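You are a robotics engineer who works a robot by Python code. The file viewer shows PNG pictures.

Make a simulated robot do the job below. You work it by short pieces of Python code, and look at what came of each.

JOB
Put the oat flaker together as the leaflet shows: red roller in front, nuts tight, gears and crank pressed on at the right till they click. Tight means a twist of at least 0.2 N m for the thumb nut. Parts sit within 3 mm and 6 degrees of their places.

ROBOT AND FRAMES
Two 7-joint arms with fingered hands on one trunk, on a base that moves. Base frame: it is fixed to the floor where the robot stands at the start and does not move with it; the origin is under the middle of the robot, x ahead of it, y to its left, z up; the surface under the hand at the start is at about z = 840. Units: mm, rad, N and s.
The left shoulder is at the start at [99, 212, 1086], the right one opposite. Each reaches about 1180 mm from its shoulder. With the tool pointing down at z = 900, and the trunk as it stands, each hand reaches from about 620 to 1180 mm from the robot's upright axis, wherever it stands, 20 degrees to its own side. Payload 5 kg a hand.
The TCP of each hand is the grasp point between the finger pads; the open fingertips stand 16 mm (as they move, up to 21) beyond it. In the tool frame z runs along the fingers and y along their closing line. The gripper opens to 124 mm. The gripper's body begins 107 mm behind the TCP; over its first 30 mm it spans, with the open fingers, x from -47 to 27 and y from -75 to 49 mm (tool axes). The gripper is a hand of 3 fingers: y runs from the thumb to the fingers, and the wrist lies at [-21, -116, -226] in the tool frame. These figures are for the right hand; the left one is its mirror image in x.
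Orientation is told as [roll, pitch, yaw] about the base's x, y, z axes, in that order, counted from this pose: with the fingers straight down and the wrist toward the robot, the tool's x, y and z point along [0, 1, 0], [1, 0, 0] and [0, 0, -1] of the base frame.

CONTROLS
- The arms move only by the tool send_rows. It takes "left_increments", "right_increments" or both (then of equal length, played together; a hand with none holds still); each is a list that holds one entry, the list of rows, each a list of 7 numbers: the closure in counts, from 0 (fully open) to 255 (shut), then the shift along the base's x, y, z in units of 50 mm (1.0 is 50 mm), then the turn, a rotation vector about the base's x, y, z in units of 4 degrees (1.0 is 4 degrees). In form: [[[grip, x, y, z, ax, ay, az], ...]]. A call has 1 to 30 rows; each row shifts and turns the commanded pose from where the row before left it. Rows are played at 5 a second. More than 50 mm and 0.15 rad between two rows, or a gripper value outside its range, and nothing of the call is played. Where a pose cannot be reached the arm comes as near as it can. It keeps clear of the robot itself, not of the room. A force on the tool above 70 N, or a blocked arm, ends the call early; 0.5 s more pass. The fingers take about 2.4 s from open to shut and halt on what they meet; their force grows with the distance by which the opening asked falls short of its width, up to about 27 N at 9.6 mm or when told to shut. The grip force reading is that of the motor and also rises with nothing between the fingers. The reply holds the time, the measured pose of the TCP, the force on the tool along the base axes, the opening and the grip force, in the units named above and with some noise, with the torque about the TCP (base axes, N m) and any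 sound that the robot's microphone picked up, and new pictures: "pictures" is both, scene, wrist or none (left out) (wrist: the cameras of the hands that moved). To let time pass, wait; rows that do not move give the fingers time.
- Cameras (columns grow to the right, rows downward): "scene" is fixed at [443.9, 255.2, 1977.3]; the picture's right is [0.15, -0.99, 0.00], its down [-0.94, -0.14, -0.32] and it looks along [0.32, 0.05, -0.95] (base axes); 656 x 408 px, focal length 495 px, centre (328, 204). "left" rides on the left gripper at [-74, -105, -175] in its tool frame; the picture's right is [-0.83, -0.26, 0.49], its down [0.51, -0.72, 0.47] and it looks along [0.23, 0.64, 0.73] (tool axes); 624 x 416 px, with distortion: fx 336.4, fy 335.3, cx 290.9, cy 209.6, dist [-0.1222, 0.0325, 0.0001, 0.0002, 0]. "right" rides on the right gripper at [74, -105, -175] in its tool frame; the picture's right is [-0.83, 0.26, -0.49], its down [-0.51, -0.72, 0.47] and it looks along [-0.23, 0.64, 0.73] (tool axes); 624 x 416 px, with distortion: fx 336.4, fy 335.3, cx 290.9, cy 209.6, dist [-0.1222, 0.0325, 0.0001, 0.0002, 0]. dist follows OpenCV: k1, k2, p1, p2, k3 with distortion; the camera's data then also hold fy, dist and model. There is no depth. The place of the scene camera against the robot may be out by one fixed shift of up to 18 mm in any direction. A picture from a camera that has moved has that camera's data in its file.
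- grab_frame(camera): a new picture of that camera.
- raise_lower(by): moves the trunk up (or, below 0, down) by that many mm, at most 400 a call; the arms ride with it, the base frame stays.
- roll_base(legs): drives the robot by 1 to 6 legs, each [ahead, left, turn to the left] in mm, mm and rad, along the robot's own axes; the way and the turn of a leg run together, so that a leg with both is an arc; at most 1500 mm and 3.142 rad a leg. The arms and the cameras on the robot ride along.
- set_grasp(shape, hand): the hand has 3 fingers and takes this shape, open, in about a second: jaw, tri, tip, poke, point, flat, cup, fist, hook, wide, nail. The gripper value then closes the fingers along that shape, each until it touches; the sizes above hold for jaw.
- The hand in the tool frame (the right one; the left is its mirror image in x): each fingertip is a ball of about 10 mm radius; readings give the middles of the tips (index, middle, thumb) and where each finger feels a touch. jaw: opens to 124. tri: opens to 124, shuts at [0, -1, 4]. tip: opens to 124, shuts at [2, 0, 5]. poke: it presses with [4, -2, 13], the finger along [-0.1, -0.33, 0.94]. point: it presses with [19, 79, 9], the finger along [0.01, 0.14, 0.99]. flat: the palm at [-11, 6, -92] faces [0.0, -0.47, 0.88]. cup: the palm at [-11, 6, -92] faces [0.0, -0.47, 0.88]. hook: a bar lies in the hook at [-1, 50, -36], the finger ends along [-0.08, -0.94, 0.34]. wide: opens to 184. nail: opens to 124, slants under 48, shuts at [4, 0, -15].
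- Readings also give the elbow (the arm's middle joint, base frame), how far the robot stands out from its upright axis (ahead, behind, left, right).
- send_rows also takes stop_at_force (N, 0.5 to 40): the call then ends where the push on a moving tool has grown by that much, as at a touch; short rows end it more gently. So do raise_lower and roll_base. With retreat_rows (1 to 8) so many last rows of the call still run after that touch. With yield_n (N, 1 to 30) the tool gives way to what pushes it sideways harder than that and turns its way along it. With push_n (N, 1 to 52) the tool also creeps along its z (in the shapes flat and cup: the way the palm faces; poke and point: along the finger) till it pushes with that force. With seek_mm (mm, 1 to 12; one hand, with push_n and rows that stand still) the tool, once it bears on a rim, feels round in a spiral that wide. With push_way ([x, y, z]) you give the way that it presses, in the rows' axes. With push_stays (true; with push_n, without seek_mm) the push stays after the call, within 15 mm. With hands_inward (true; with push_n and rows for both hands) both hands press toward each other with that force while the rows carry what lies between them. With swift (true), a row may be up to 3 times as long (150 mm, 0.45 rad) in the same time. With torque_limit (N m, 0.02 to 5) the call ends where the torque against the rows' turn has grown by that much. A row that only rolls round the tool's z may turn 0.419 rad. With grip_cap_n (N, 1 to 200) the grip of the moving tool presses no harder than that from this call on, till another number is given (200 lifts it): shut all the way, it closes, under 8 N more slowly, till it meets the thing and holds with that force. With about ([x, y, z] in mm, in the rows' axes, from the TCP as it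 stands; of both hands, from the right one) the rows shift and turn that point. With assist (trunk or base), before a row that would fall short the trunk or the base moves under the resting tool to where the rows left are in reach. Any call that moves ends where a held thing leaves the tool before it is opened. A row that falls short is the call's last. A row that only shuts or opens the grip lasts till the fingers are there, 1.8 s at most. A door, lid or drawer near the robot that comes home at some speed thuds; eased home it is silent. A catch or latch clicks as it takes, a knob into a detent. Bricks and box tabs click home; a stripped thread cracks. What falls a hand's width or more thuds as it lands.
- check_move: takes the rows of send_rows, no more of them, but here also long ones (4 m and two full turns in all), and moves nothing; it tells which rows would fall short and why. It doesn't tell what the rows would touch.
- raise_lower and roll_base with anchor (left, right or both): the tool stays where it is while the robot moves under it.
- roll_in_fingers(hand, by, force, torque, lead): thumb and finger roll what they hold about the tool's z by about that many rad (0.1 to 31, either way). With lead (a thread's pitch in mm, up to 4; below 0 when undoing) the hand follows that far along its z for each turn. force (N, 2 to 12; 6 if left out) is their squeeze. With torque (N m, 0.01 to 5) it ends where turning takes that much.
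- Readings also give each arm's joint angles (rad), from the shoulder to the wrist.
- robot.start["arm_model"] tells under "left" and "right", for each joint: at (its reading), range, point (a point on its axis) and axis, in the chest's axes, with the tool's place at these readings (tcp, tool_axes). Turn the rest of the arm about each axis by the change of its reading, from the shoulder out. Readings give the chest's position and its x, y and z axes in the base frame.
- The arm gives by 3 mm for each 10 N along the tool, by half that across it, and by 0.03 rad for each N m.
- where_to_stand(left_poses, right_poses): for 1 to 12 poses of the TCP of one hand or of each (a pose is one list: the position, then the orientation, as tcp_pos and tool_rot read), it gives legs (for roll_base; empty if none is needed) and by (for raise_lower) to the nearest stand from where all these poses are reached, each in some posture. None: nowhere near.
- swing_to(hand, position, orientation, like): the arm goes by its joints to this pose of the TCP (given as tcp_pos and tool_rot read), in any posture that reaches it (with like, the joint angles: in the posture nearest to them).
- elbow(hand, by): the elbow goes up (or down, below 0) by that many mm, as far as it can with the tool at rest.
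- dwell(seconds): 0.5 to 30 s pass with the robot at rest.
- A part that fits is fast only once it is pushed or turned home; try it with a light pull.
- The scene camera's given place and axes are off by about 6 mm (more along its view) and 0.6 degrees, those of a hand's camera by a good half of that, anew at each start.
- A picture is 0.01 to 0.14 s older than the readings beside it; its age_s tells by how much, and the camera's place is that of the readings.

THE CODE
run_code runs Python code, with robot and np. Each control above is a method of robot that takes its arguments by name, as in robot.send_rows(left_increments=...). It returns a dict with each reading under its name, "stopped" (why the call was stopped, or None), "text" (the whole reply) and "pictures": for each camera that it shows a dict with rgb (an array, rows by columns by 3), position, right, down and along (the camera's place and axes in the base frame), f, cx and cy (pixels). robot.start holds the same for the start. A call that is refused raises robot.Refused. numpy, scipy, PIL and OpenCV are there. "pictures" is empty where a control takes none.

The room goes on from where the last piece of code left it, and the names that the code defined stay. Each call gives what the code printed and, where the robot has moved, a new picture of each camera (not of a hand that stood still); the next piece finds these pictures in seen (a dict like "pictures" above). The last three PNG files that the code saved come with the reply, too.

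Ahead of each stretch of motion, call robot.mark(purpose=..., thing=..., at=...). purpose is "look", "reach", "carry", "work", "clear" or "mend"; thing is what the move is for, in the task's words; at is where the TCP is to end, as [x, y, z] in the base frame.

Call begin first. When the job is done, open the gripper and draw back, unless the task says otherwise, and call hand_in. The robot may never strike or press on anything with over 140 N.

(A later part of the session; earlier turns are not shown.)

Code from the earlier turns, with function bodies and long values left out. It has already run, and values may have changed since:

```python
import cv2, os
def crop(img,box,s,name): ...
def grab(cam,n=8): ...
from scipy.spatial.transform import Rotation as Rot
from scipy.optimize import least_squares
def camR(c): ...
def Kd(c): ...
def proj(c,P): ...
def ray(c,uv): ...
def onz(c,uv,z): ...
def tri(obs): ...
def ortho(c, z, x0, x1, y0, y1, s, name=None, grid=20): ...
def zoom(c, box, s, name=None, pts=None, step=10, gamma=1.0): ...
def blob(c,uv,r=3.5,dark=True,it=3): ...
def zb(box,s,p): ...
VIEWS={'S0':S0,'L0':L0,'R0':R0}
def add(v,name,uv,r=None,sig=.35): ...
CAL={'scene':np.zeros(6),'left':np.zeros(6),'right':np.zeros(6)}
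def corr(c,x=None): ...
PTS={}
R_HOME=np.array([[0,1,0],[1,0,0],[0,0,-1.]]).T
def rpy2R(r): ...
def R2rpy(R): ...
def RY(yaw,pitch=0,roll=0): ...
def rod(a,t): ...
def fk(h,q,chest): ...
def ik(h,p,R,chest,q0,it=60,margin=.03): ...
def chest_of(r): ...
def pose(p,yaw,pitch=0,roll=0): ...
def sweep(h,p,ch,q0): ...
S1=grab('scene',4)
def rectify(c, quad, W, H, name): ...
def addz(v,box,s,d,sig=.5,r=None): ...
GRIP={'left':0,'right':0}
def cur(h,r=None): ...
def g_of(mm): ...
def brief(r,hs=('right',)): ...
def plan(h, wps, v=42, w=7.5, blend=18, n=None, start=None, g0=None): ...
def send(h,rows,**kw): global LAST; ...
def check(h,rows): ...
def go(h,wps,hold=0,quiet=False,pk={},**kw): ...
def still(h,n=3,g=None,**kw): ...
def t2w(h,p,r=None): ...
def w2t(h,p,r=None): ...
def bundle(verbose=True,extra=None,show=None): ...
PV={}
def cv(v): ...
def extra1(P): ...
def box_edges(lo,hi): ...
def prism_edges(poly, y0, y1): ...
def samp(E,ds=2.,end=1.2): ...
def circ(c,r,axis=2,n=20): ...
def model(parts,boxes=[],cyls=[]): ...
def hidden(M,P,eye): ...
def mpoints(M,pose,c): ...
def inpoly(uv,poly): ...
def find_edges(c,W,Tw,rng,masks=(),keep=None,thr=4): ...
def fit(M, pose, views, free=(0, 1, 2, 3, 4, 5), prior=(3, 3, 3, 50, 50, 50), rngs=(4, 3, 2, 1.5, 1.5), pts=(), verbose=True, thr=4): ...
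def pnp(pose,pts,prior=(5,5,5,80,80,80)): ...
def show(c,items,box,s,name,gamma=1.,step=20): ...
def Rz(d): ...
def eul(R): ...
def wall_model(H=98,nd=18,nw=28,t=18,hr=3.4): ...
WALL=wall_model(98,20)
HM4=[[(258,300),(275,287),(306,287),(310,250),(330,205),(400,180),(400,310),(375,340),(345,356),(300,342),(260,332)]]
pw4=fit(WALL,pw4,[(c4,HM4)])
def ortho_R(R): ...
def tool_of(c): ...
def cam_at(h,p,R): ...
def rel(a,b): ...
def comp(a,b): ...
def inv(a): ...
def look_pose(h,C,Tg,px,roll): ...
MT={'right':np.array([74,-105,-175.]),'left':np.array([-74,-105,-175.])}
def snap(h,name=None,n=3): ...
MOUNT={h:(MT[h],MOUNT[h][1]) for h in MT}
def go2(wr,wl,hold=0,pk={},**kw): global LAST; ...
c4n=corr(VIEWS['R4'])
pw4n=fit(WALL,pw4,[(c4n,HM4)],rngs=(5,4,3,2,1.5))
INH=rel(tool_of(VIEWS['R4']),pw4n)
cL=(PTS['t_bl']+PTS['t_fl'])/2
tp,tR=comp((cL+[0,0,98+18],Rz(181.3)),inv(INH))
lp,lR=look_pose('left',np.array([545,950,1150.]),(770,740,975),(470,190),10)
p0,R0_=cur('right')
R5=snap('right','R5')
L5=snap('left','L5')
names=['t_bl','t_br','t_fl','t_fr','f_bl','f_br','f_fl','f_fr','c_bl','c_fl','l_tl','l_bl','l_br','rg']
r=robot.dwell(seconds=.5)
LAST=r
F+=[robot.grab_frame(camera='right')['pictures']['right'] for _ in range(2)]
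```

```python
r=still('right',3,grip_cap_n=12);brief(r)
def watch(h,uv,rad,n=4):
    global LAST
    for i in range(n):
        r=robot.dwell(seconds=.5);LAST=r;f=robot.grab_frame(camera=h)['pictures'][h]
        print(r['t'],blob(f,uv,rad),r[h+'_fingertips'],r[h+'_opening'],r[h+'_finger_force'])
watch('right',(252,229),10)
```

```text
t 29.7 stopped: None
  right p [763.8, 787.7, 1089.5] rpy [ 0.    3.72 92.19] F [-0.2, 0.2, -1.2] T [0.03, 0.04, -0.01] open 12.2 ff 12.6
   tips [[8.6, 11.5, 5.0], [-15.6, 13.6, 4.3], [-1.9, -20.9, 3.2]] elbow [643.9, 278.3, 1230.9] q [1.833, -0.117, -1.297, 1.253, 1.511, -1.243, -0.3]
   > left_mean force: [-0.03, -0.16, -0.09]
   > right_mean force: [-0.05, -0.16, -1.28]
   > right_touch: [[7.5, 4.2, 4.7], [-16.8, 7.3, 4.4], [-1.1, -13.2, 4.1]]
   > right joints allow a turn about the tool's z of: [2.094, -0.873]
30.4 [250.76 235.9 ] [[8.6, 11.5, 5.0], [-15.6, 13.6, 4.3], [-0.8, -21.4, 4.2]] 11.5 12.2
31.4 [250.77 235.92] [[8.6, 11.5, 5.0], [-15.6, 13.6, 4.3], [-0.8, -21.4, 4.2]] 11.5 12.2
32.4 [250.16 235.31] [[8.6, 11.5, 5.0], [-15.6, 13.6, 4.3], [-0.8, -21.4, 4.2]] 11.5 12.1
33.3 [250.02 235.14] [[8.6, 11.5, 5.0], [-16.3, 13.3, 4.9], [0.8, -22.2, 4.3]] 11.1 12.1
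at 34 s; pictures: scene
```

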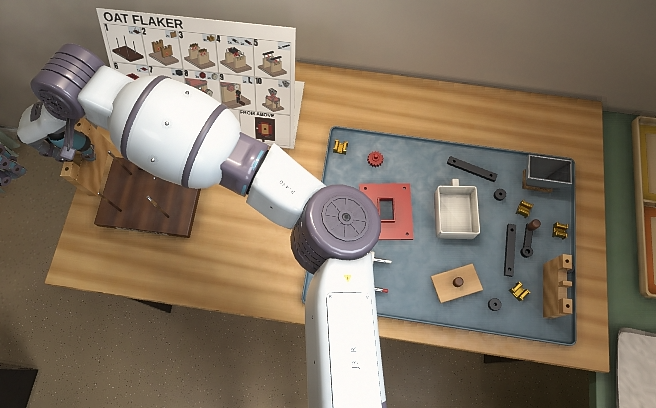

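```python
addz('L5',(364,120),4.5,dict(t_bl=(176,263),t_fl=(524,362),t_fr=(918,76),f_bl=(304,714),f_fl=(610,904),f_fr=(938,616),f_br=(598,491),c_bl=(64,763),l_br=(761,113),l_dot=(585,79),l_q3=(667,118)),.4)
add('L5','l_tl',(245.5,103.5),None,.8)
addz('R5',(120,190),4.5,dict(f_fl=(218,563),f_bl=(527,716),c_fl=(187,314)),.5)
bundle(extra=extra1,show=['t_bl','t_br','t_fl','t_fr','f_fr','c_bl','c_fl','wbot'])
def base_model(sx=85,sy=110,sh=134):
    E=box_edges((-sx,-sy,-20),(sx,sy,0));E=[(a,b) for a,b in E if a[2]==b[2]]
    cy=[(np.array([x,y,0.]),3.,2,0,sh) for x in (-46,46) for y in (-56,56)]
    return model([samp(E,3,6)]+[circ(c[0],3,2,12) for c in cy],[((-sx,-sy,-20),(sx,sy,0))],cy)
BASE=base_model()
pb=(np.mean([PTS['f_'+k] for k in ('bl','br','fl','fr')],0),Rz(1.4))
R6=snap('right','R6',1);L6=snap('left','L6',1);PV['R6']=PV['R5'];PV['L6']=PV['L5']
WM_R=[[(178,280),(240,200),(624,150),(624,416),(310,416),(300,360),(270,340)]]
WM_L=[[(372,100),(390,160),(482,197),(503,182),(485,60),(380,0),(290,0)]]
pb=fit(BASE,pb,[(cv('L6'),WM_L),(cv('R6'),WM_R),(cv('L1'),[]),(corr(S1),[])]);print(pb[0],eul(pb[1]))
pw=comp(cur('right'),INH)
HM6=[[(258,300),(275,283),(306,283),(310,250),(330,205),(400,180),(400,310),(375,340),(345,356),(300,342),(260,332)]]
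FM_L=[[(290,0),(310,90),(370,120),(420,122),(420,85),(395,70),(390,40),(410,50),(455,45),(450,0)]]
pw=fit(WALL,pw,[(cv('R6'),HM6),(cv('L6'),FM_L)],rngs=(7,5,4,3,2,1.5,1.5));print(pw[0],eul(pw[1]))
show(cv('L6'),[(BASE,pb),(WALL,pw)],(350,20,624,400),3.6,'a.png',.7)
show(cv('R6'),[(BASE,pb),(WALL,pw)],(60,190,420,416),4,'b.png',.7)
```

```text
scene [ 0.75  1.83 28.81 -4.71 -2.25  0.02] +- [3.26 3.76 2.31 3.26 2.6  1.68]
left [-1.36 -0.7   3.98 -2.89 -2.68  1.33] +- [1.49 1.46 1.46 2.5  1.96 1.82]
right [ 2.28  1.69 -1.05  3.25  1.6  -1.79] +- [1.28 1.37 1.48 2.43 2.1  1.81]
L0 rms 0.22 [ 0.15  0.07  0.28 -0.72  0.27  0.4 ] []
L1 rms 0.29 [-0.13 -0.   -0.14  0.53 -0.22  0.47] [('l_br', [-1.2, -0.3])]
L5 rms 0.34 [-0.12 -0.13  0.11 -0.06 -0.29 -0.77] []
R0 rms 0.25 [ 0.27 -0.49 -0.15  0.3  -0.08  1.15] []
R1 rms 0.18 [ 0.58 -0.03 -0.07  0.06  0.79 -0.26] []
R2 rms 0.14 [-0.09  0.16 -0.27 -0.12 -0.93 -0.92] []
R3 rms 0.17 [-0.45  0.51  0.26 -0.04  0.54  0.01] []
R5 rms 0.47 [-0.12 -0.02  0.14  0.09 -0.19 -0.1 ] []
S0 rms 0.22  []
t_bl [ 815.3   785.66 1000.52] [1.07 1.1  1.58]
t_br [ 818.45  673.5  1000.7 ] [1.   1.03 1.59]
t_fl [ 724.06  783.8  1000.69] [0.95 1.06 1.57]
t_fr [ 726.24  671.77 1000.74] [0.86 0.98 1.58]
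f_fr [726.26 671.84 865.75] [0.87 0.99 1.61]
c_bl [850.94 838.71 865.64] [1.29 1.22 1.62]
c_fl [683.85 834.68 865.83] [1.06 1.18 1.63]
wbot [952.14 179.77 849.32] [1.12 1.06 2.1 ]
fit dx [-0.36  0.27 -0.68  1.77  3.19 -4.31] sd [0.04 0.04 0.13 0.66 0.72 0.38] n [751, 284, 822, 885] med px 0.235
[770.71 729.   865.07] [0.11 0.18 1.15]
fit dx [ -0.25   3.85  -5.44 -77.98  32.74  81.02] sd [0.06 0.12 0.07 1.36 1.09 1.48] n [203, 273] med px 0.255
[ 769.03  786.36 1113.87] [   4.49   -2.31 -174.63]
at 36 s; pictures: a.png, b.png
```

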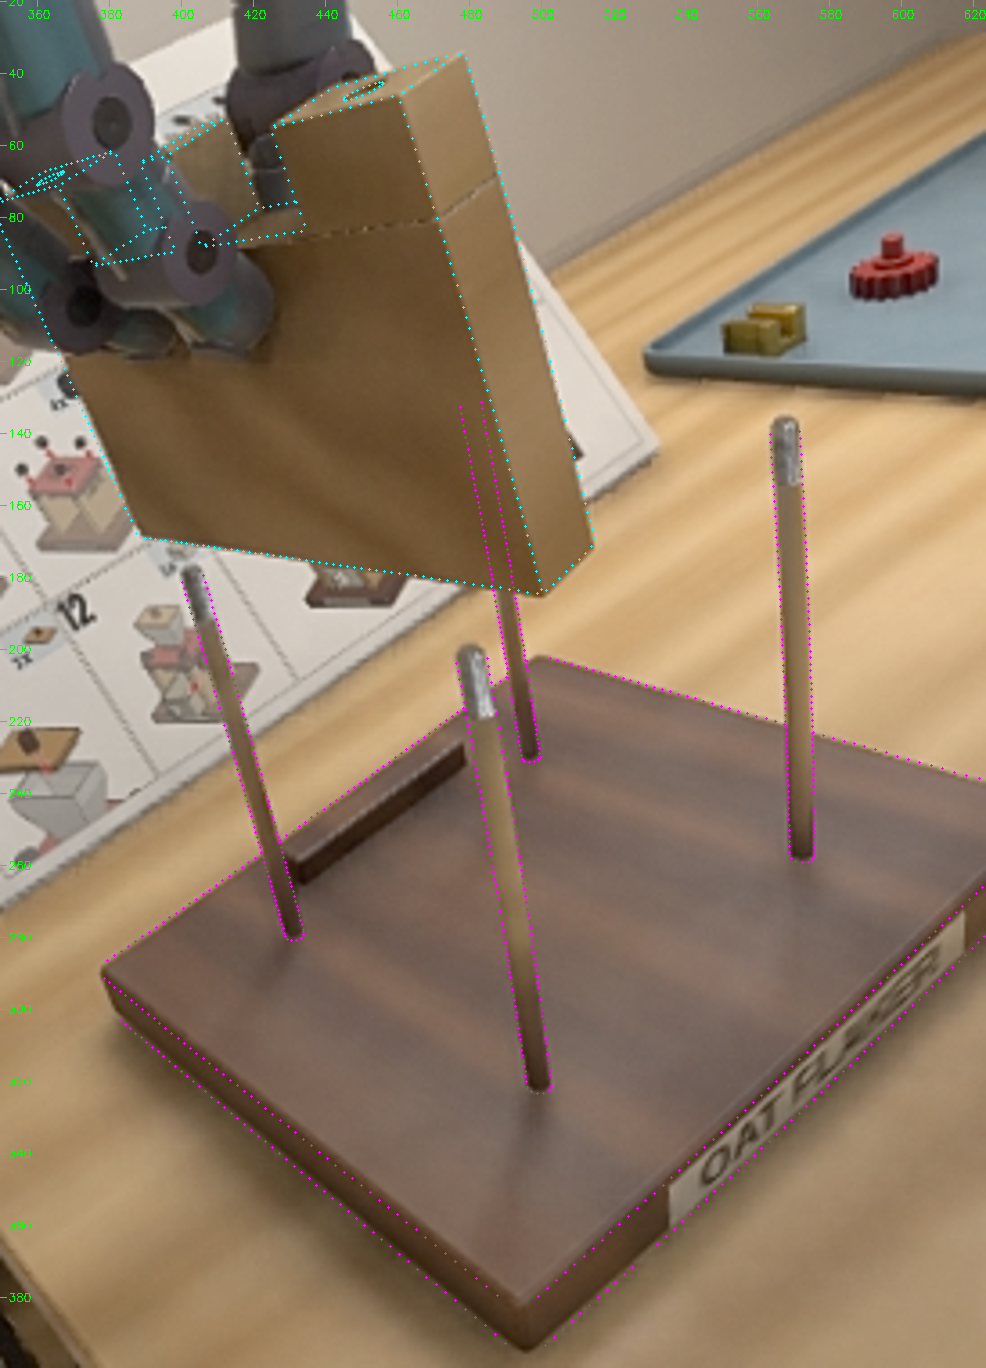

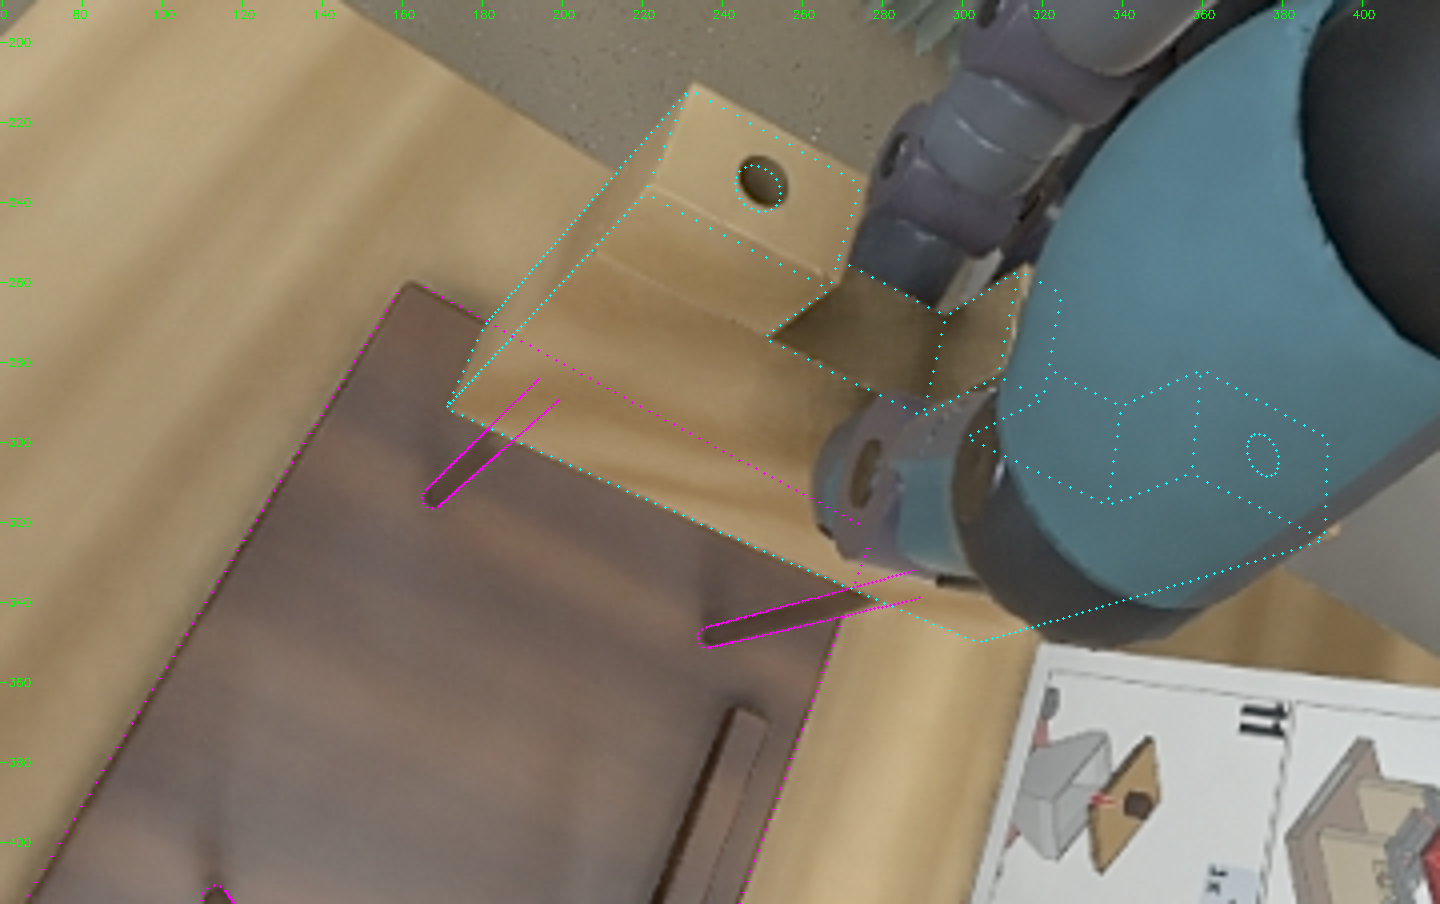

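```python
WALL=wall_model(98,20,hr=3.5)
def camx(c,like=None): return corr(c,CAL[c['cam']]+(PV[like] if like else 0))
def sn2():
    return snap('right',None,1),snap('left',None,1)
for i in range(2):
    a,b=sn2();a=camx(a,'R5');b=camx(b,'L5')
    pr=fit(WALL,pw,[(a,HM6)],rngs=(5,4,3,2,1.5,1.5),verbose=False);pl=fit(WALL,pw,[(b,FM_L)],rngs=(5,4,3,2,1.5,1.5),verbose=False)
    pw=fit(WALL,pw,[(a,HM6),(b,FM_L)],rngs=(5,4,3,2,1.5,1.5))
    for q in (pr,pl,pw): print('  ',q[0],eul(q[1]),'bottom',q[0]+q[1]@[0,0,-98])
show(b,[(WALL,pw)],(350,20,560,220),5,'a.png',.7)
show(a,[(WALL,pw)],(160,190,420,380),5,'b.png',.7)
```

```text
fit dx [ 0.11 -0.89  0.03 15.03  5.06 -9.02] sd [0.06 0.11 0.07 1.27 1.09 1.41] n [191, 268] med px 0.27
   [ 769.02  785.32 1116.93] [   4.04   -2.47 -174.9 ] bottom [ 765.44  778.07 1019.27]
   [ 768.23  785.65 1114.06] [   3.41   -2.6  -175.77] bottom [ 764.23  779.52 1016.33]
   [ 769.14  785.47 1113.89] [   3.6    -2.53 -175.11] bottom [ 765.37  778.97 1016.18]
fit dx [ 0.01 -0.02 -0.01  0.2   0.25 -0.21] sd [0.06 0.11 0.07 1.3  1.1  1.47] n [190, 269] med px 0.265
   [ 769.02  785.31 1116.93] [   4.03   -2.46 -174.91] bottom [ 765.45  778.08 1019.26]
   [ 768.22  785.66 1114.06] [   3.41   -2.61 -175.77] bottom [ 764.21  779.52 1016.34]
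   [ 769.15  785.45 1113.88] [   3.59   -2.54 -175.12] bottom [ 765.35  778.97 1016.17]
at 40 s; pictures: a.png, b.png
```

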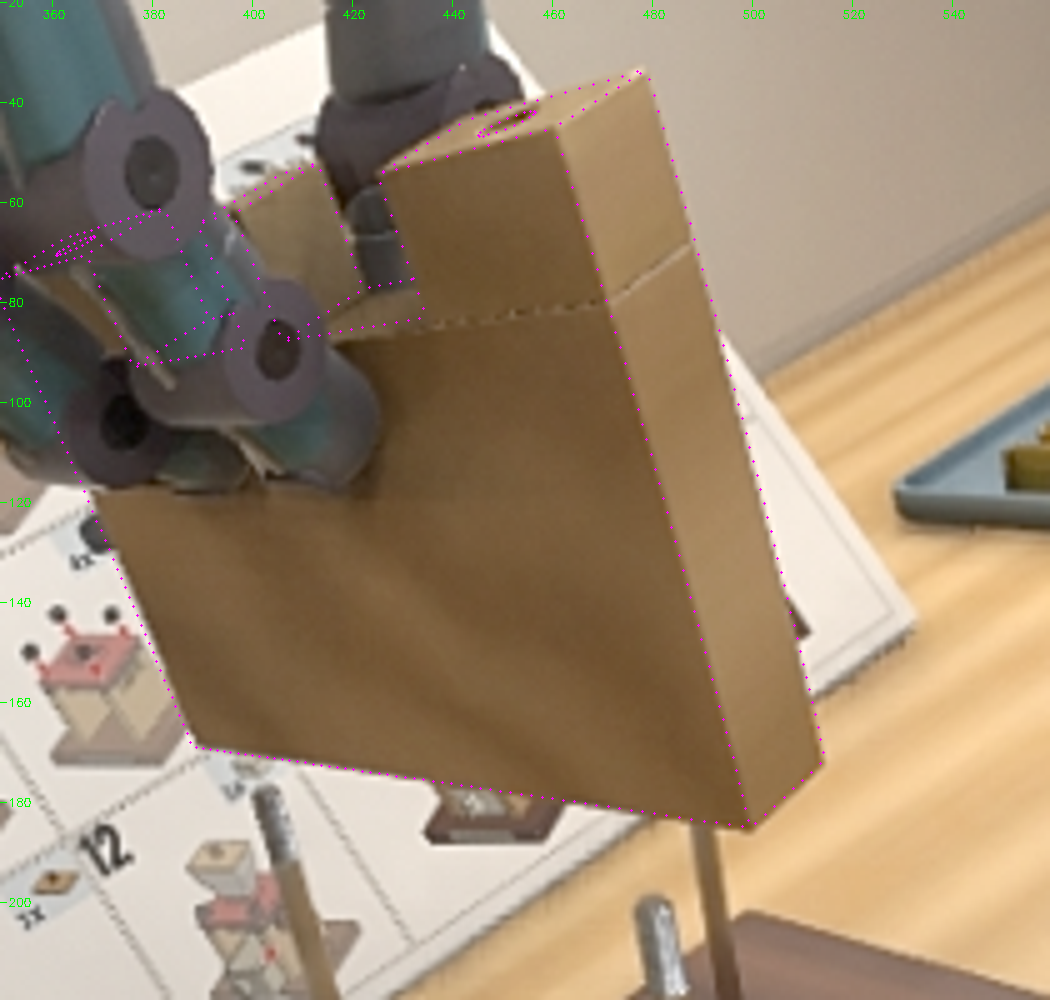

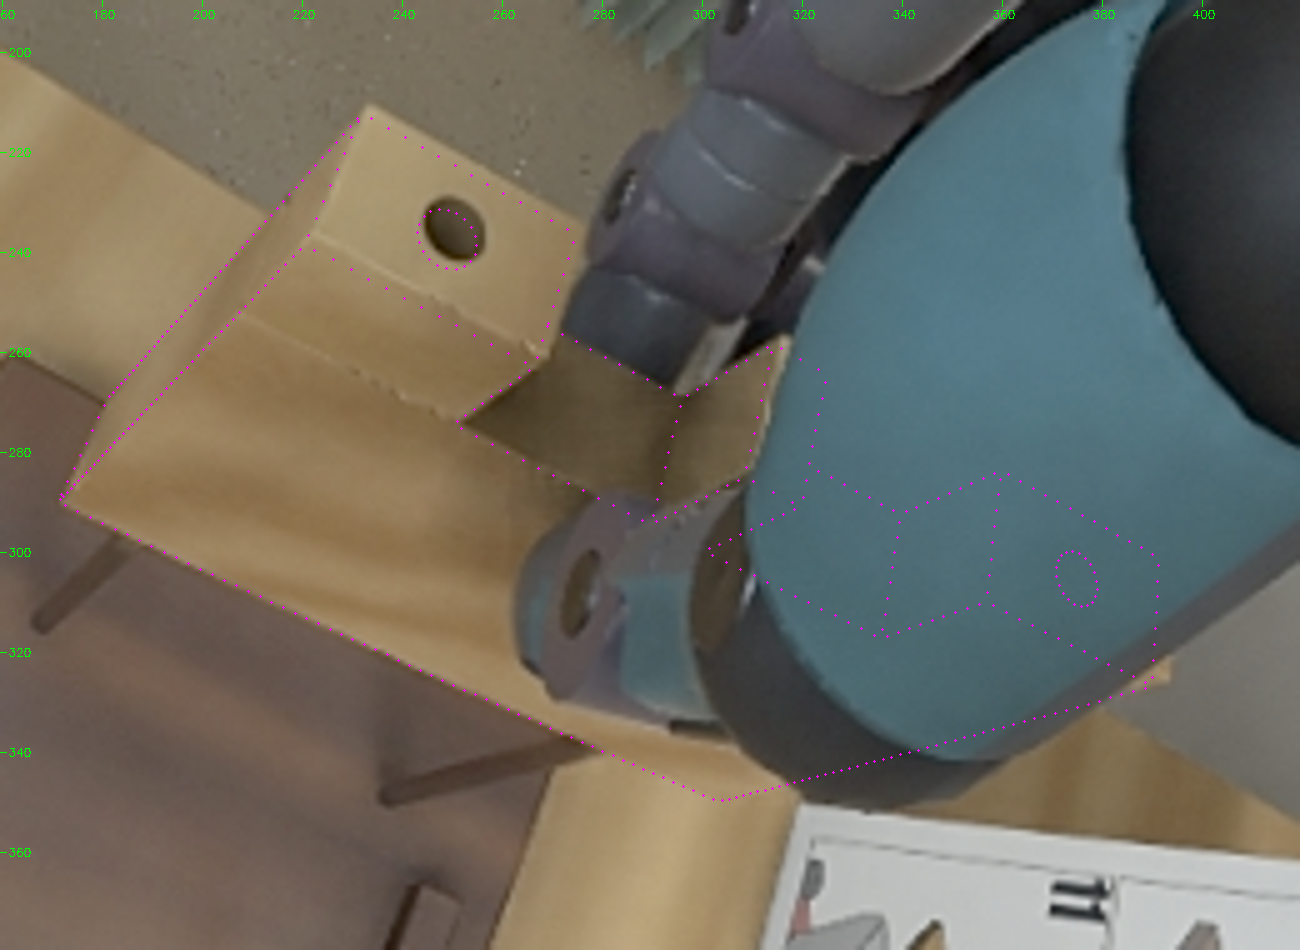

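```python
def shift_cam(c,x):
    d=dict(c);d['corrected']=False;return corr(d,x)
def jfit(objs,cams,links,rngs=(4,3,2,1.5,1.5),verbose=True,thr=4):
    # objs: [(model,pose,prior6)], cams: [(corrected camera,prior6)], links: [(i_obj,i_cam,masks[,keep])]
    no,nc=len(objs),len(cams);pr=np.concatenate([o[2] for o in objs]+[c[1] for c in cams]).astype(float);free=np.where(pr>0)[0];x=np.zeros(len(pr))
    def st(x):
        X=x.reshape(-1,6)
        return [(o[1][0]+X[i,:3],Rot.from_rotvec(X[i,3:]/1000).as_matrix()@o[1][1]) for i,o in enumerate(objs)],[shift_cam(c[0],X[no+j]) for j,c in enumerate(cams)]
    for rng in rngs:
        O,C=st(x);D=[]
        for l in links:
            p,R=O[l[0]];c=C[l[1]];P,Tn=mpoints(objs[l[0]][0],(p,R),c)
            e,n,ok,w=find_edges(c,p+P@R.T,Tn@R.T,rng,l[2],l[3] if len(l)>3 else None,thr);D.append((l[0],l[1],P[ok],e[ok],n[ok],w[ok]))
        def f(y):
            xx=x.copy();xx[free]=y;O,C=st(xx)
            r=[((proj(C[j],O[i][0]+P@O[i][1].T)-e)*n).sum(1)*w/.5 for i,j,P,e,n,w in D];r=np.concatenate(r)
            k=max(1,rng/1.5);r=np.sign(r)*k*np.sqrt(np.log1p((r/k)**2))
            return np.r_[r*.4,y/pr[free]]
        s=least_squares(f,x[free],x_scale=pr[free],max_nfev=15);x[free]=s.x
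    if verbose:
        sd=np.zeros(len(x));sd[free]=np.sqrt(np.diag(np.linalg.inv(s.jac.T@s.jac)))
        for i in range(no+nc):
            if pr[6*i:6*i+6].any(): print('  obj' if i<no else '  cam',x[6*i:6*i+6],'sd',sd[6*i:6*i+6])
        print('  n',[len(d[2]) for d in D],'med px',round(np.median(np.abs(s.fun[:-len(free)]))/.4*.5,2))
    return st(x)
def base_model(sx=85,sy=110,sh=134,sr=2.9,th=20):
    E=box_edges((-sx,-sy,-th),(sx,sy,0));E=[(a,b) for a,b in E if a[2]==b[2]]
    cy=[(np.array([x,y,0.]),sr,2,0,sh) for x in (-46,46) for y in (-56,56)]
    return model([samp(E,4,8)]+[circ(c[0],sr,2,12) for c in cy],[((-sx,-sy,-th),(sx,sy,0))],cy)
STUDS=base_model();STUDS=dict(STUDS,P=STUDS['P'][-48:],T=STUDS['T'][-48:])
WM_L=[[(365,100),(385,172),(500,189),(520,175),(485,20),(380,0),(290,0)]];WM_R=[[(165,290),(230,200),(624,150),(624,416),(310,416),(300,360),(270,342)]]
CP=[1.2,1.2,1.2,2.5,2.5,2.5]
O,C=jfit([(STUDS,pb,[0]*6),(WALL,pw,[5,5,5,50,50,50])],[(a,CP),(b,CP)],[(0,0,WM_R),(0,1,WM_L),(1,0,HM6),(1,1,FM_L)])
pw=O[1];q=rel(pb,pw);print('wall in base: top',q[0],'bottom',q[0]+q[1]@[0,0,-98],eul(q[1]))
show(C[1],[(STUDS,pb),(WALL,pw)],(350,20,624,340),4,'a.png',.7)
show(C[0],[(STUDS,pb),(WALL,pw)],(60,190,420,416),4,'b.png',.7)
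```

```text
obj [-0.09  0.25 -0.99 -7.48 -0.17 -3.5 ] sd [0.34 0.38 0.52 2.93 2.64 2.86]
  cam [-1.29  0.84  1.4  -0.43  0.52  0.56] sd [0.54 0.71 0.77 1.8  1.79 1.99]
  cam [ 0.07  0.    0.05 -1.84  0.04 -0.07] sd [0.41 0.76 0.44 1.62 1.07 1.42]
  n [171, 465, 236, 284] med px 0.14
wall in base: top [ -1.29  57.18 247.72] bottom [ -4.92  49.88 150.06] [   4.13   -2.39 -176.5 ]
at 40 s; pictures: a.png, b.png
```

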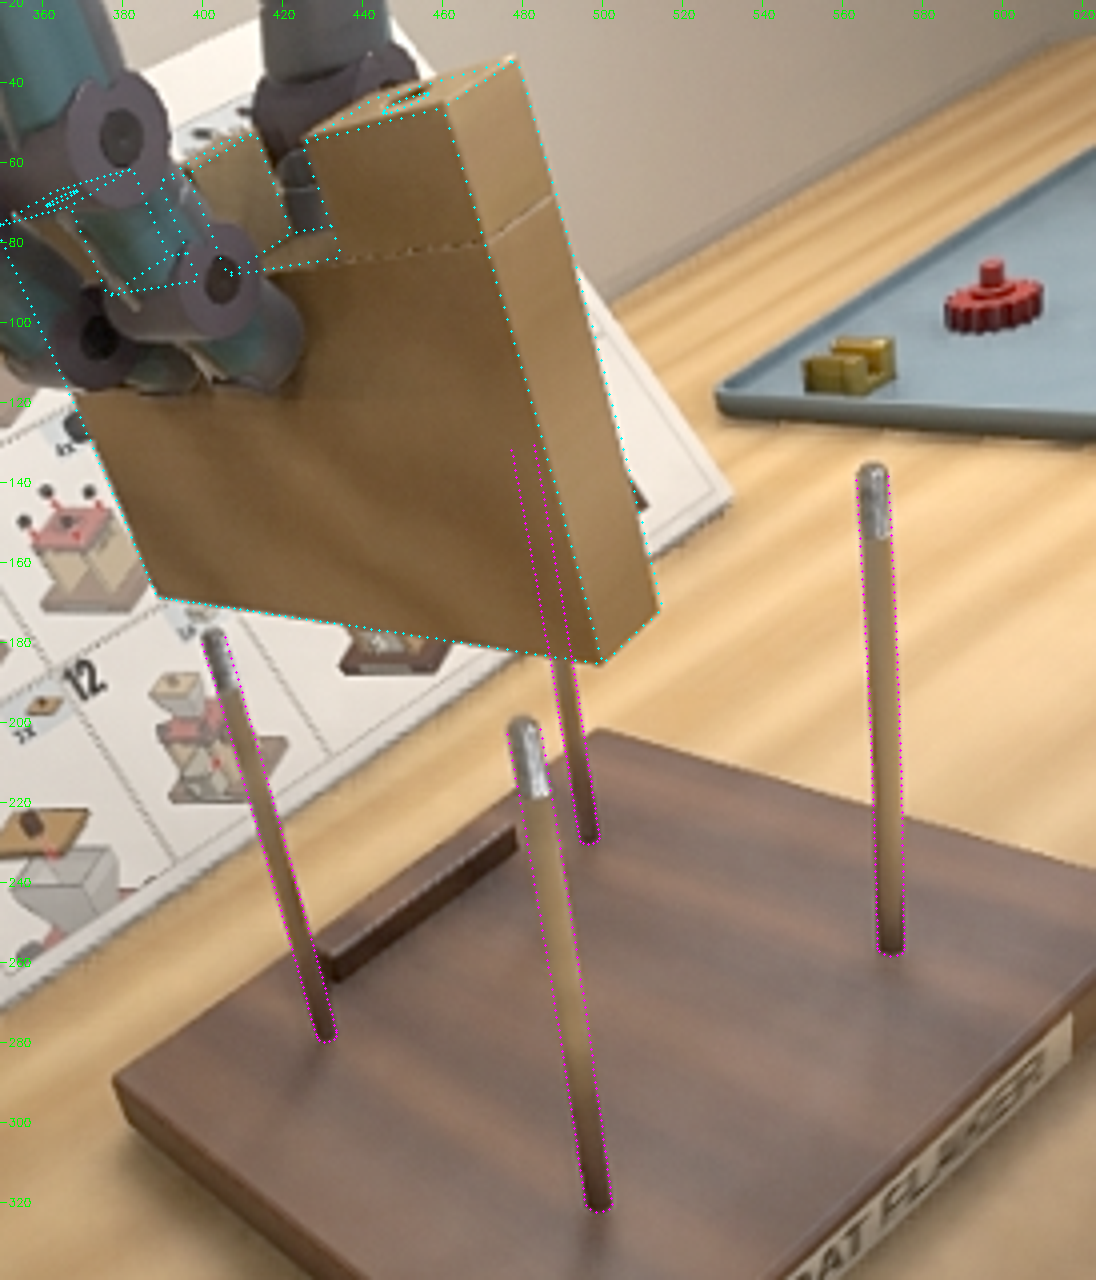

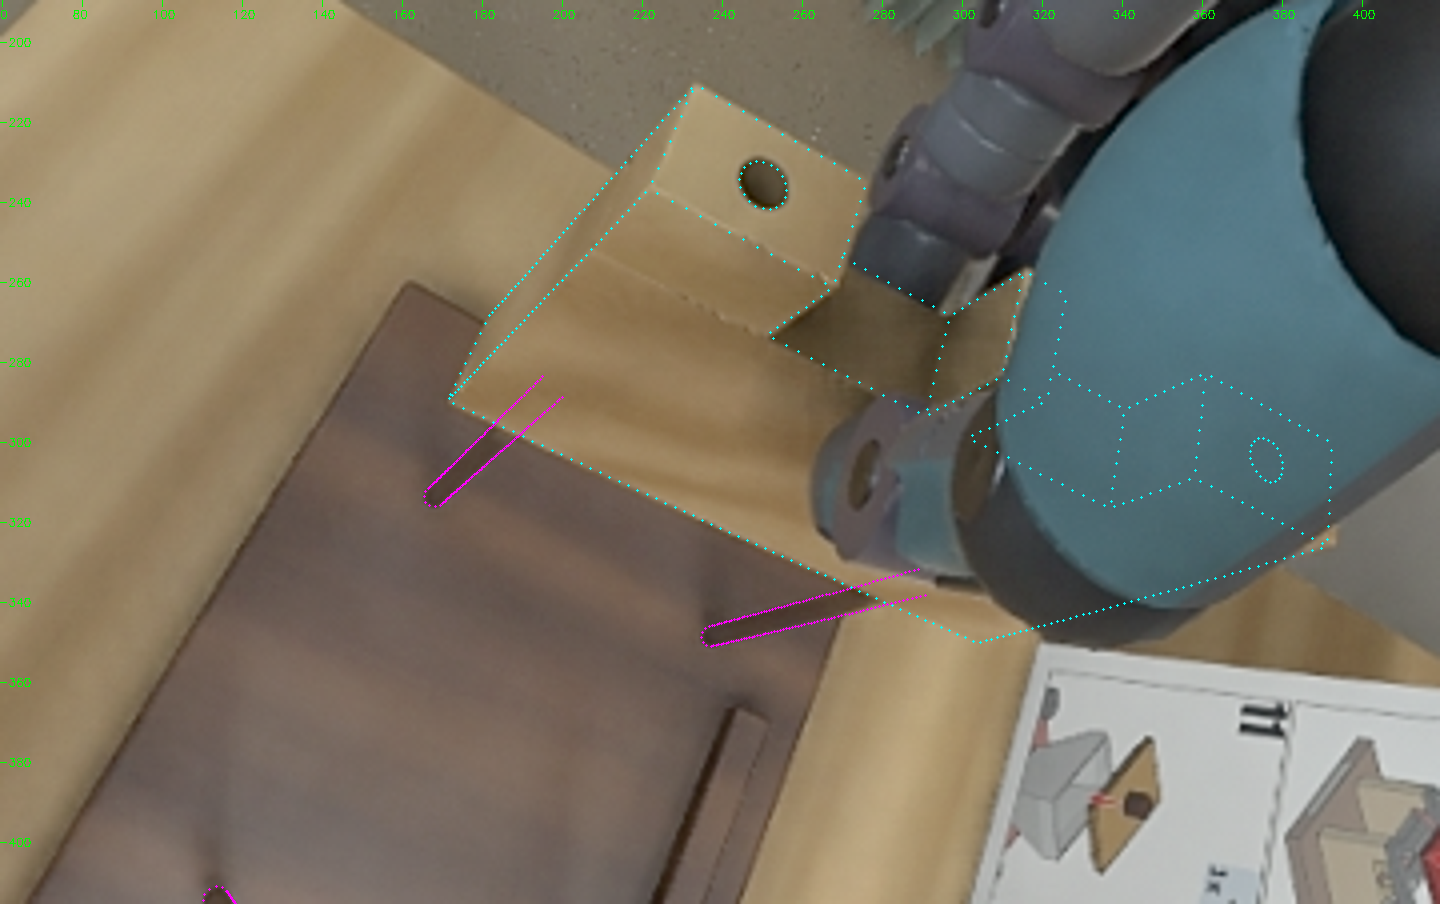

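```python
def hull(c,P,r=0):
    P=np.asarray(P,float);r=np.broadcast_to(r,len(P));uv=proj(c,P);d=(P-c['position'])@c['along'];a=np.linspace(0,6.283,12)
    q=(uv[:,None]+(r*c['f']/np.maximum(d,20))[:,None,None]*np.c_[np.cos(a),np.sin(a)][None]).reshape(-1,2)
    return cv2.convexHull(q.astype(np.float32)).reshape(-1,2)
def hand_masks(c,h='right',r=None,which=(0,1,2)):
    r=r or LAST;M=[]
    for i in which:
        t=np.array(r[h+'_fingertips'][i]);s=1 if i<2 else -1
        K=np.array([t,t+[0,s*20,-16],[t[0],s*max(abs(t[1])+28,40),-50],[t[0],s*45,-100]]);rr=[12,16,17,22]
        for k in range(3): M.append(hull(c,t2w(h,K[k:k+2],r),rr[k:k+2]))
    return M
def obj_mask(c,M,pose,r=2): return hull(c,pose[0]+M['P']@pose[1].T,r)
def move_obj(h,now,goal,**kw):
    # the tool pose that takes the held thing from pose now to pose goal
    return comp(goal,rel(now,cur(h)))
def inb(p,R=np.eye(3)): return comp(pb,(np.array(p,float),R))
pb=(pb[0],Rz(1.15))
CL=C[1]
def leftcam():
    b=snap('left',None,1);d=dict(CL);d['rgb']=b['rgb'];return d
def meas_wall(pw,showit=True,rngs=(5,4,3,2,1.5,1.5)):
    a=corr(snap('right',None,1));b=leftcam()
    O,C=jfit([(STUDS,pb,[0]*6),(WALL,pw,[5,5,5,50,50,50])],[(a,[1.5,1.5,1.5,3,3,3]),(b,[.4,.4,.4,1,1,1])],
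      [(0,0,[obj_mask(a,WALL,pw,4)]+HM6),(0,1,[obj_mask(b,WALL,pw,3)]+hand_masks(b)),(1,0,HM6),(1,1,hand_masks(b))],rngs=rngs)
    pw=O[1];q=rel(pb,pw);print('wall in base: top',q[0],'holes',q[0]+q[1]@[46,0,-98],q[0]+q[1]@[-46,0,-98],eul(q[1]))
    if showit:
        show(C[1],[(STUDS,pb),(WALL,pw)],(350,20,624,340),3.5,'a.png',.7);show(C[0],[(STUDS,pb),(WALL,pw)],(60,190,420,416),3,'b.png',.7)
    return pw
goal=inb((0,56,135+4+98),Rz(180))
r=go('right',[move_obj('right',pw,goal)],pk=dict(n=4),hold=1)
pw=meas_wall(goal)
```

```text
t 43.6 stopped: None
  right p [765.8, 791.0, 1078.1] rpy [-2.64 -0.29 88.87] F [-0.4, -0.1, -1.0] T [0.0, 0.02, 0.0] open 10.6 ff 11.8
   tips [[8.6, 11.5, 5.0], [-14.9, 12.9, 4.9], [0.8, -22.2, 4.3]] elbow [651.6, 249.6, 1251.2] q [1.887, -0.056, -1.422, 1.34, 1.534, -1.052, -0.208]
   > right_touch: [[8.5, 3.8, 4.9], [-16.1, 5.3, 5.2], [0.7, -13.9, 4.2]]
   > right joints allow a turn about the tool's z of: [2.269, -1.222]
  obj [ -0.78   0.26  -0.48  15.09  -8.98 -15.18] sd [0.32 0.35 0.38 2.95 2.87 2.57]
  cam [-2.32  1.4   1.11 -0.54  0.54  0.38] sd [0.54 0.74 0.72 2.05 2.02 2.17]
  cam [-0.11 -0.01 -0.15 -0.07 -0.18  0.13] sd [0.27 0.32 0.29 0.79 0.65 0.81]
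  n [202, 429, 249, 229] med px 0.11
wall in base: top [ -0.77  56.28 236.52] holes [-45.85  58.43 138.11] [ 46.14  57.03 138.96] [ -0.86   0.53 179.13]
at 44 s; pictures: scene, right, a.png, b.png
```

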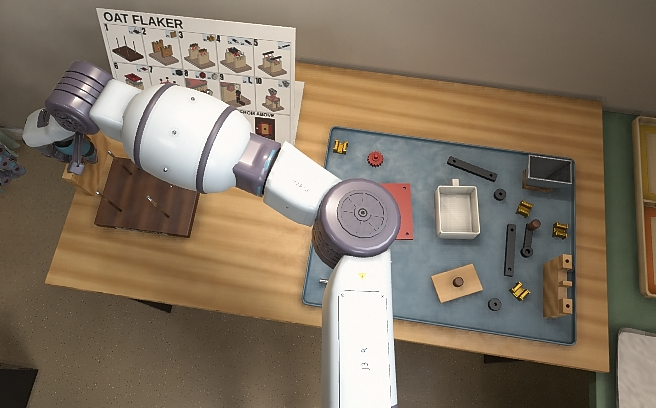

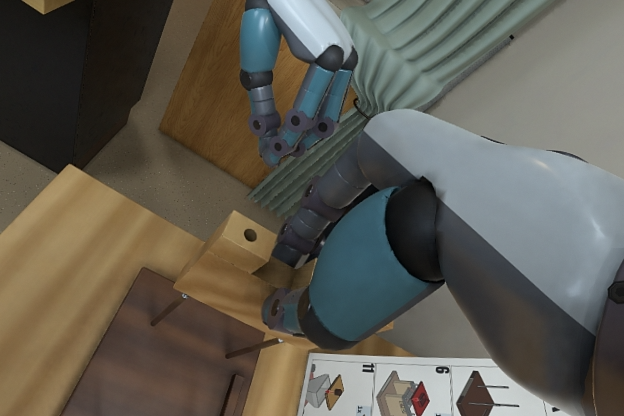

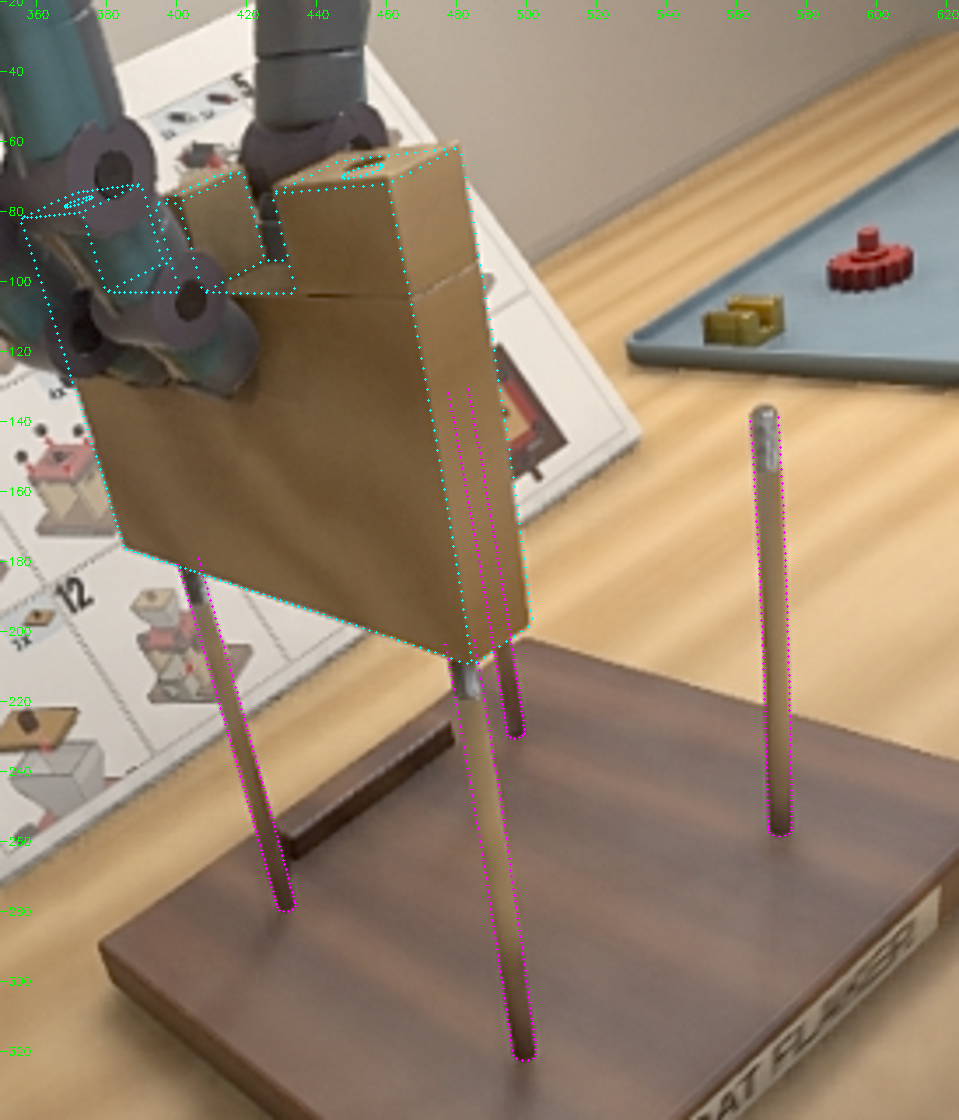

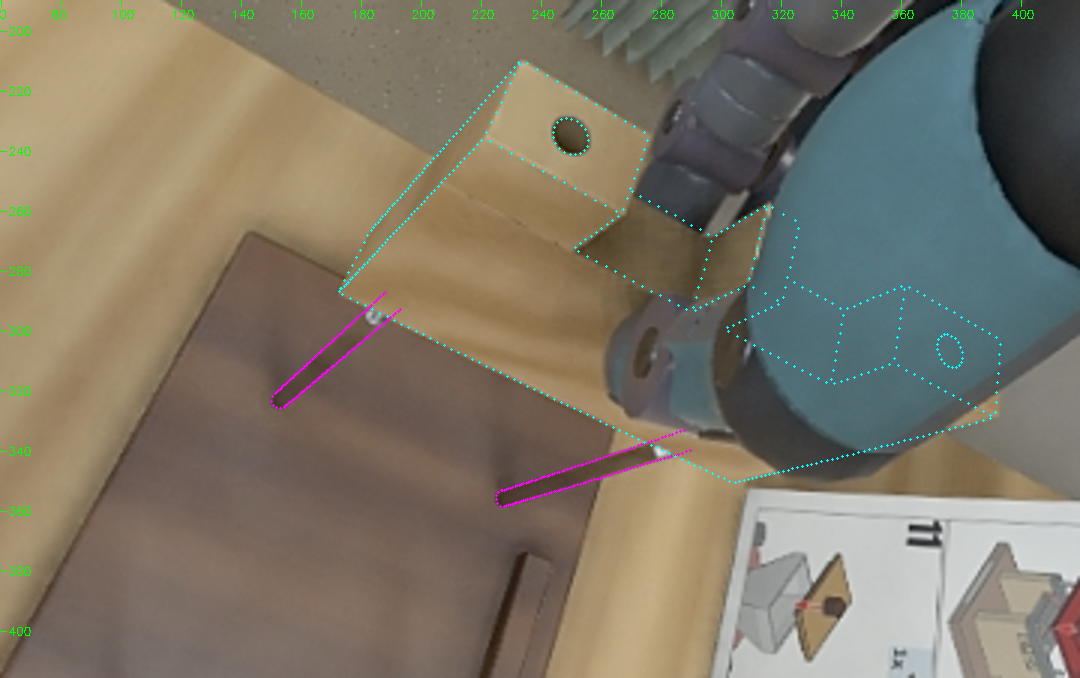

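```python
goal=inb((0,56,135+2+98),Rz(180))
rows=plan('right',[move_obj('right',pw,goal)],n=2)
rows+=[[255,0,0,0,0,0,0]]+[[255,0,0,-3/50,0,0,0]]*6
r=send('right',rows,stop_at_force=4);brief(r)
z=cur('right')[0][2]
pw=meas_wall(inb((0,56,236.5+z-1078.1),Rz(180)))
```

```text
t 48.5 stopped: None
  right p [765.7, 790.9, 1057.7] rpy [-2.18  0.23 89.38] F [-0.5, 0.5, -1.5] T [-0.01, 0.05, -0.01] open 10.9 ff 11.8
   tips [[7.8, 10.8, 5.0], [-16.0, 12.9, 5.4], [0.8, -22.2, 4.3]] elbow [653.4, 253.1, 1258.1] q [1.911, -0.058, -1.491, 1.325, 1.592, -1.004, -0.229]
   > right_touch: [[8.1, 4.2, 5.0], [-16.5, 5.4, 4.8], [0.4, -12.7, 4.0]]
   > right joints allow a turn about the tool's z of: [2.269, -1.047]
  obj [  0.38   1.69   0.99 -12.96  -3.81  -0.46] sd [0.33 0.36 0.41 3.05 3.15 2.63]
  cam [-1.36  1.03  1.29 -1.4   0.1   1.18] sd [0.56 0.78 0.77 2.14 2.11 2.27]
  cam [-0.07  0.02 -0.05 -0.02 -0.11  0.19] sd [0.28 0.32 0.29 0.81 0.68 0.82]
  n [159, 342, 245, 219] med px 0.11
wall in base: top [  0.42  57.68 217.09] holes [-45.24  56.42 118.93] [ 46.76  56.38 119.26] [  0.75   0.2  179.98]
at 49 s; pictures: scene, right, a.png, b.png
```

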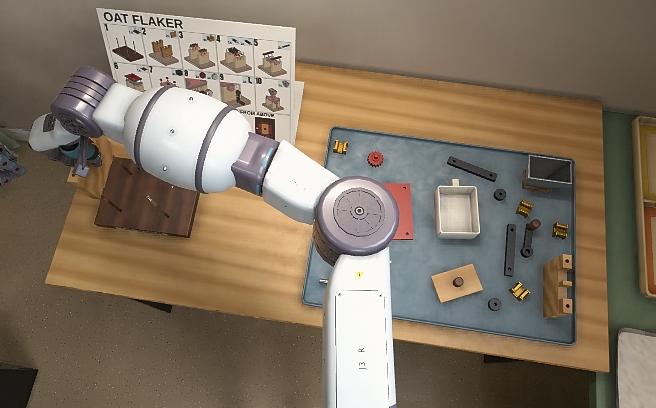

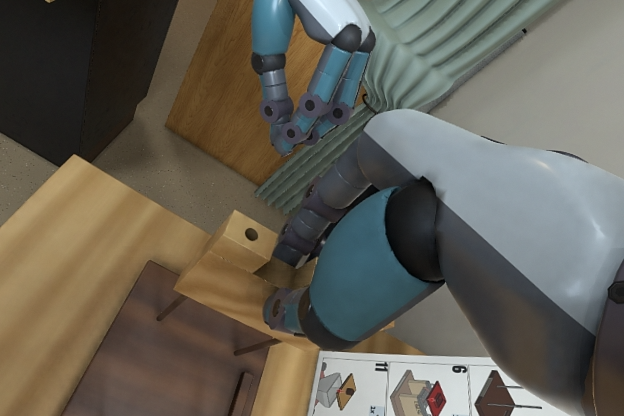

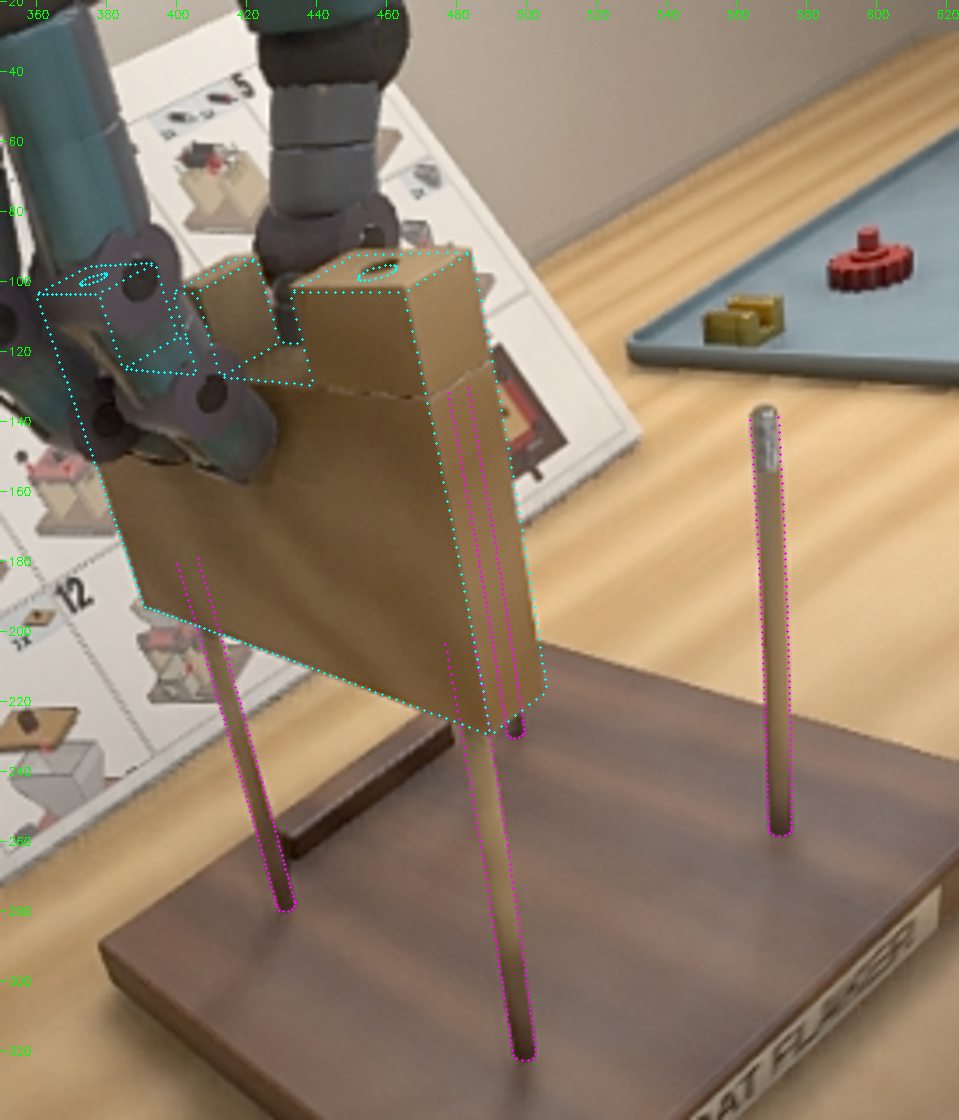

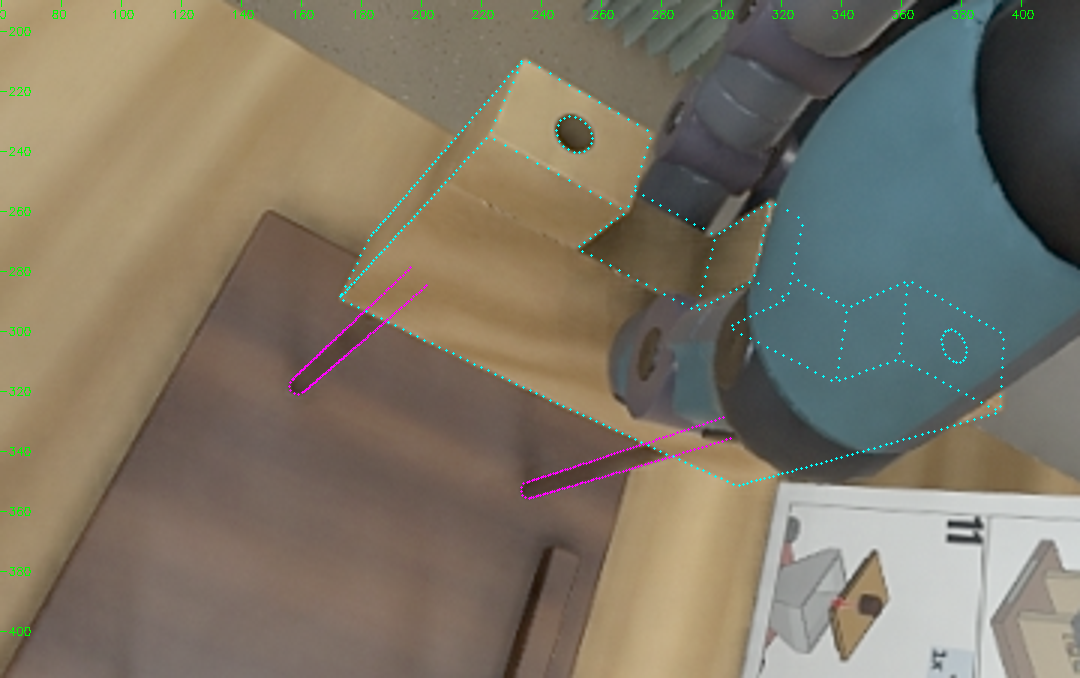

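```python
g1=move_obj('right',pw,inb((0.2,56.2,200),Rz(180)))
rows=plan('right',[g1],n=3)
rows+=[[255,0,0,-5/50,0,0,0]]*19+[[255,0,0,-2.5/50,0,0,0]]*5
r=send('right',rows,stop_at_force=7);brief(r)
z=cur('right')[0][2]
pw=meas_wall(inb((0,56,max(98,217+z-1057.7)),Rz(180)))
```

```text
t 57.4 stopped: stopped in row 27 (right hand): the force on the tool changed by as much as was asked; the commanded pose now lies on the row's line, as far along as the tool got
  right p [766.6, 788.9, 937.9] rpy [-1.95 -0.23 89.73] F [0.9, 0.1, 0.8] T [0.03, 0.0, -0.03] open 12.6 ff 12.0
   tips [[8.2, 12.4, 5.1], [-14.6, 12.8, 4.8], [0.1, -21.5, 3.5]] elbow [646.1, 250.5, 1188.6] q [1.77, -0.056, -1.566, 1.292, 1.511, -0.892, -0.288]
   > right_touch: [[7.9, 5.1, 4.9], [-14.8, 5.6, 5.5], [0.3, -12.9, 4.2]]
   > right joints allow a turn about the tool's z of: [2.269, -1.047]
   > stopped in row 27 (right hand): the force on the tool changed by as much as was asked; the commanded pose now lies on the row's line, as far along as the tool got
  obj [-0.04  0.72  2.25 -2.47  2.26  4.6 ] sd [0.23 0.35 0.55 3.09 3.31 3.93]
  cam [-1.46 -1.01  0.75  0.53  0.46 -0.25] sd [0.57 0.56 0.91 2.37 2.52 2.84]
  cam [ 0.    0.01 -0.09 -0.08 -0.02  0.06] sd [0.34 0.35 0.34 0.87 0.7  0.91]
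  n [12, 151, 225, 239] med px 0.11
wall in base: top [ -0.02  56.72 100.25] holes [-46.25  56.27   2.36] [45.75 56.69  2.15] [   0.14   -0.13 -179.74]
at 58 s; pictures: scene, right, a.png, b.png
```

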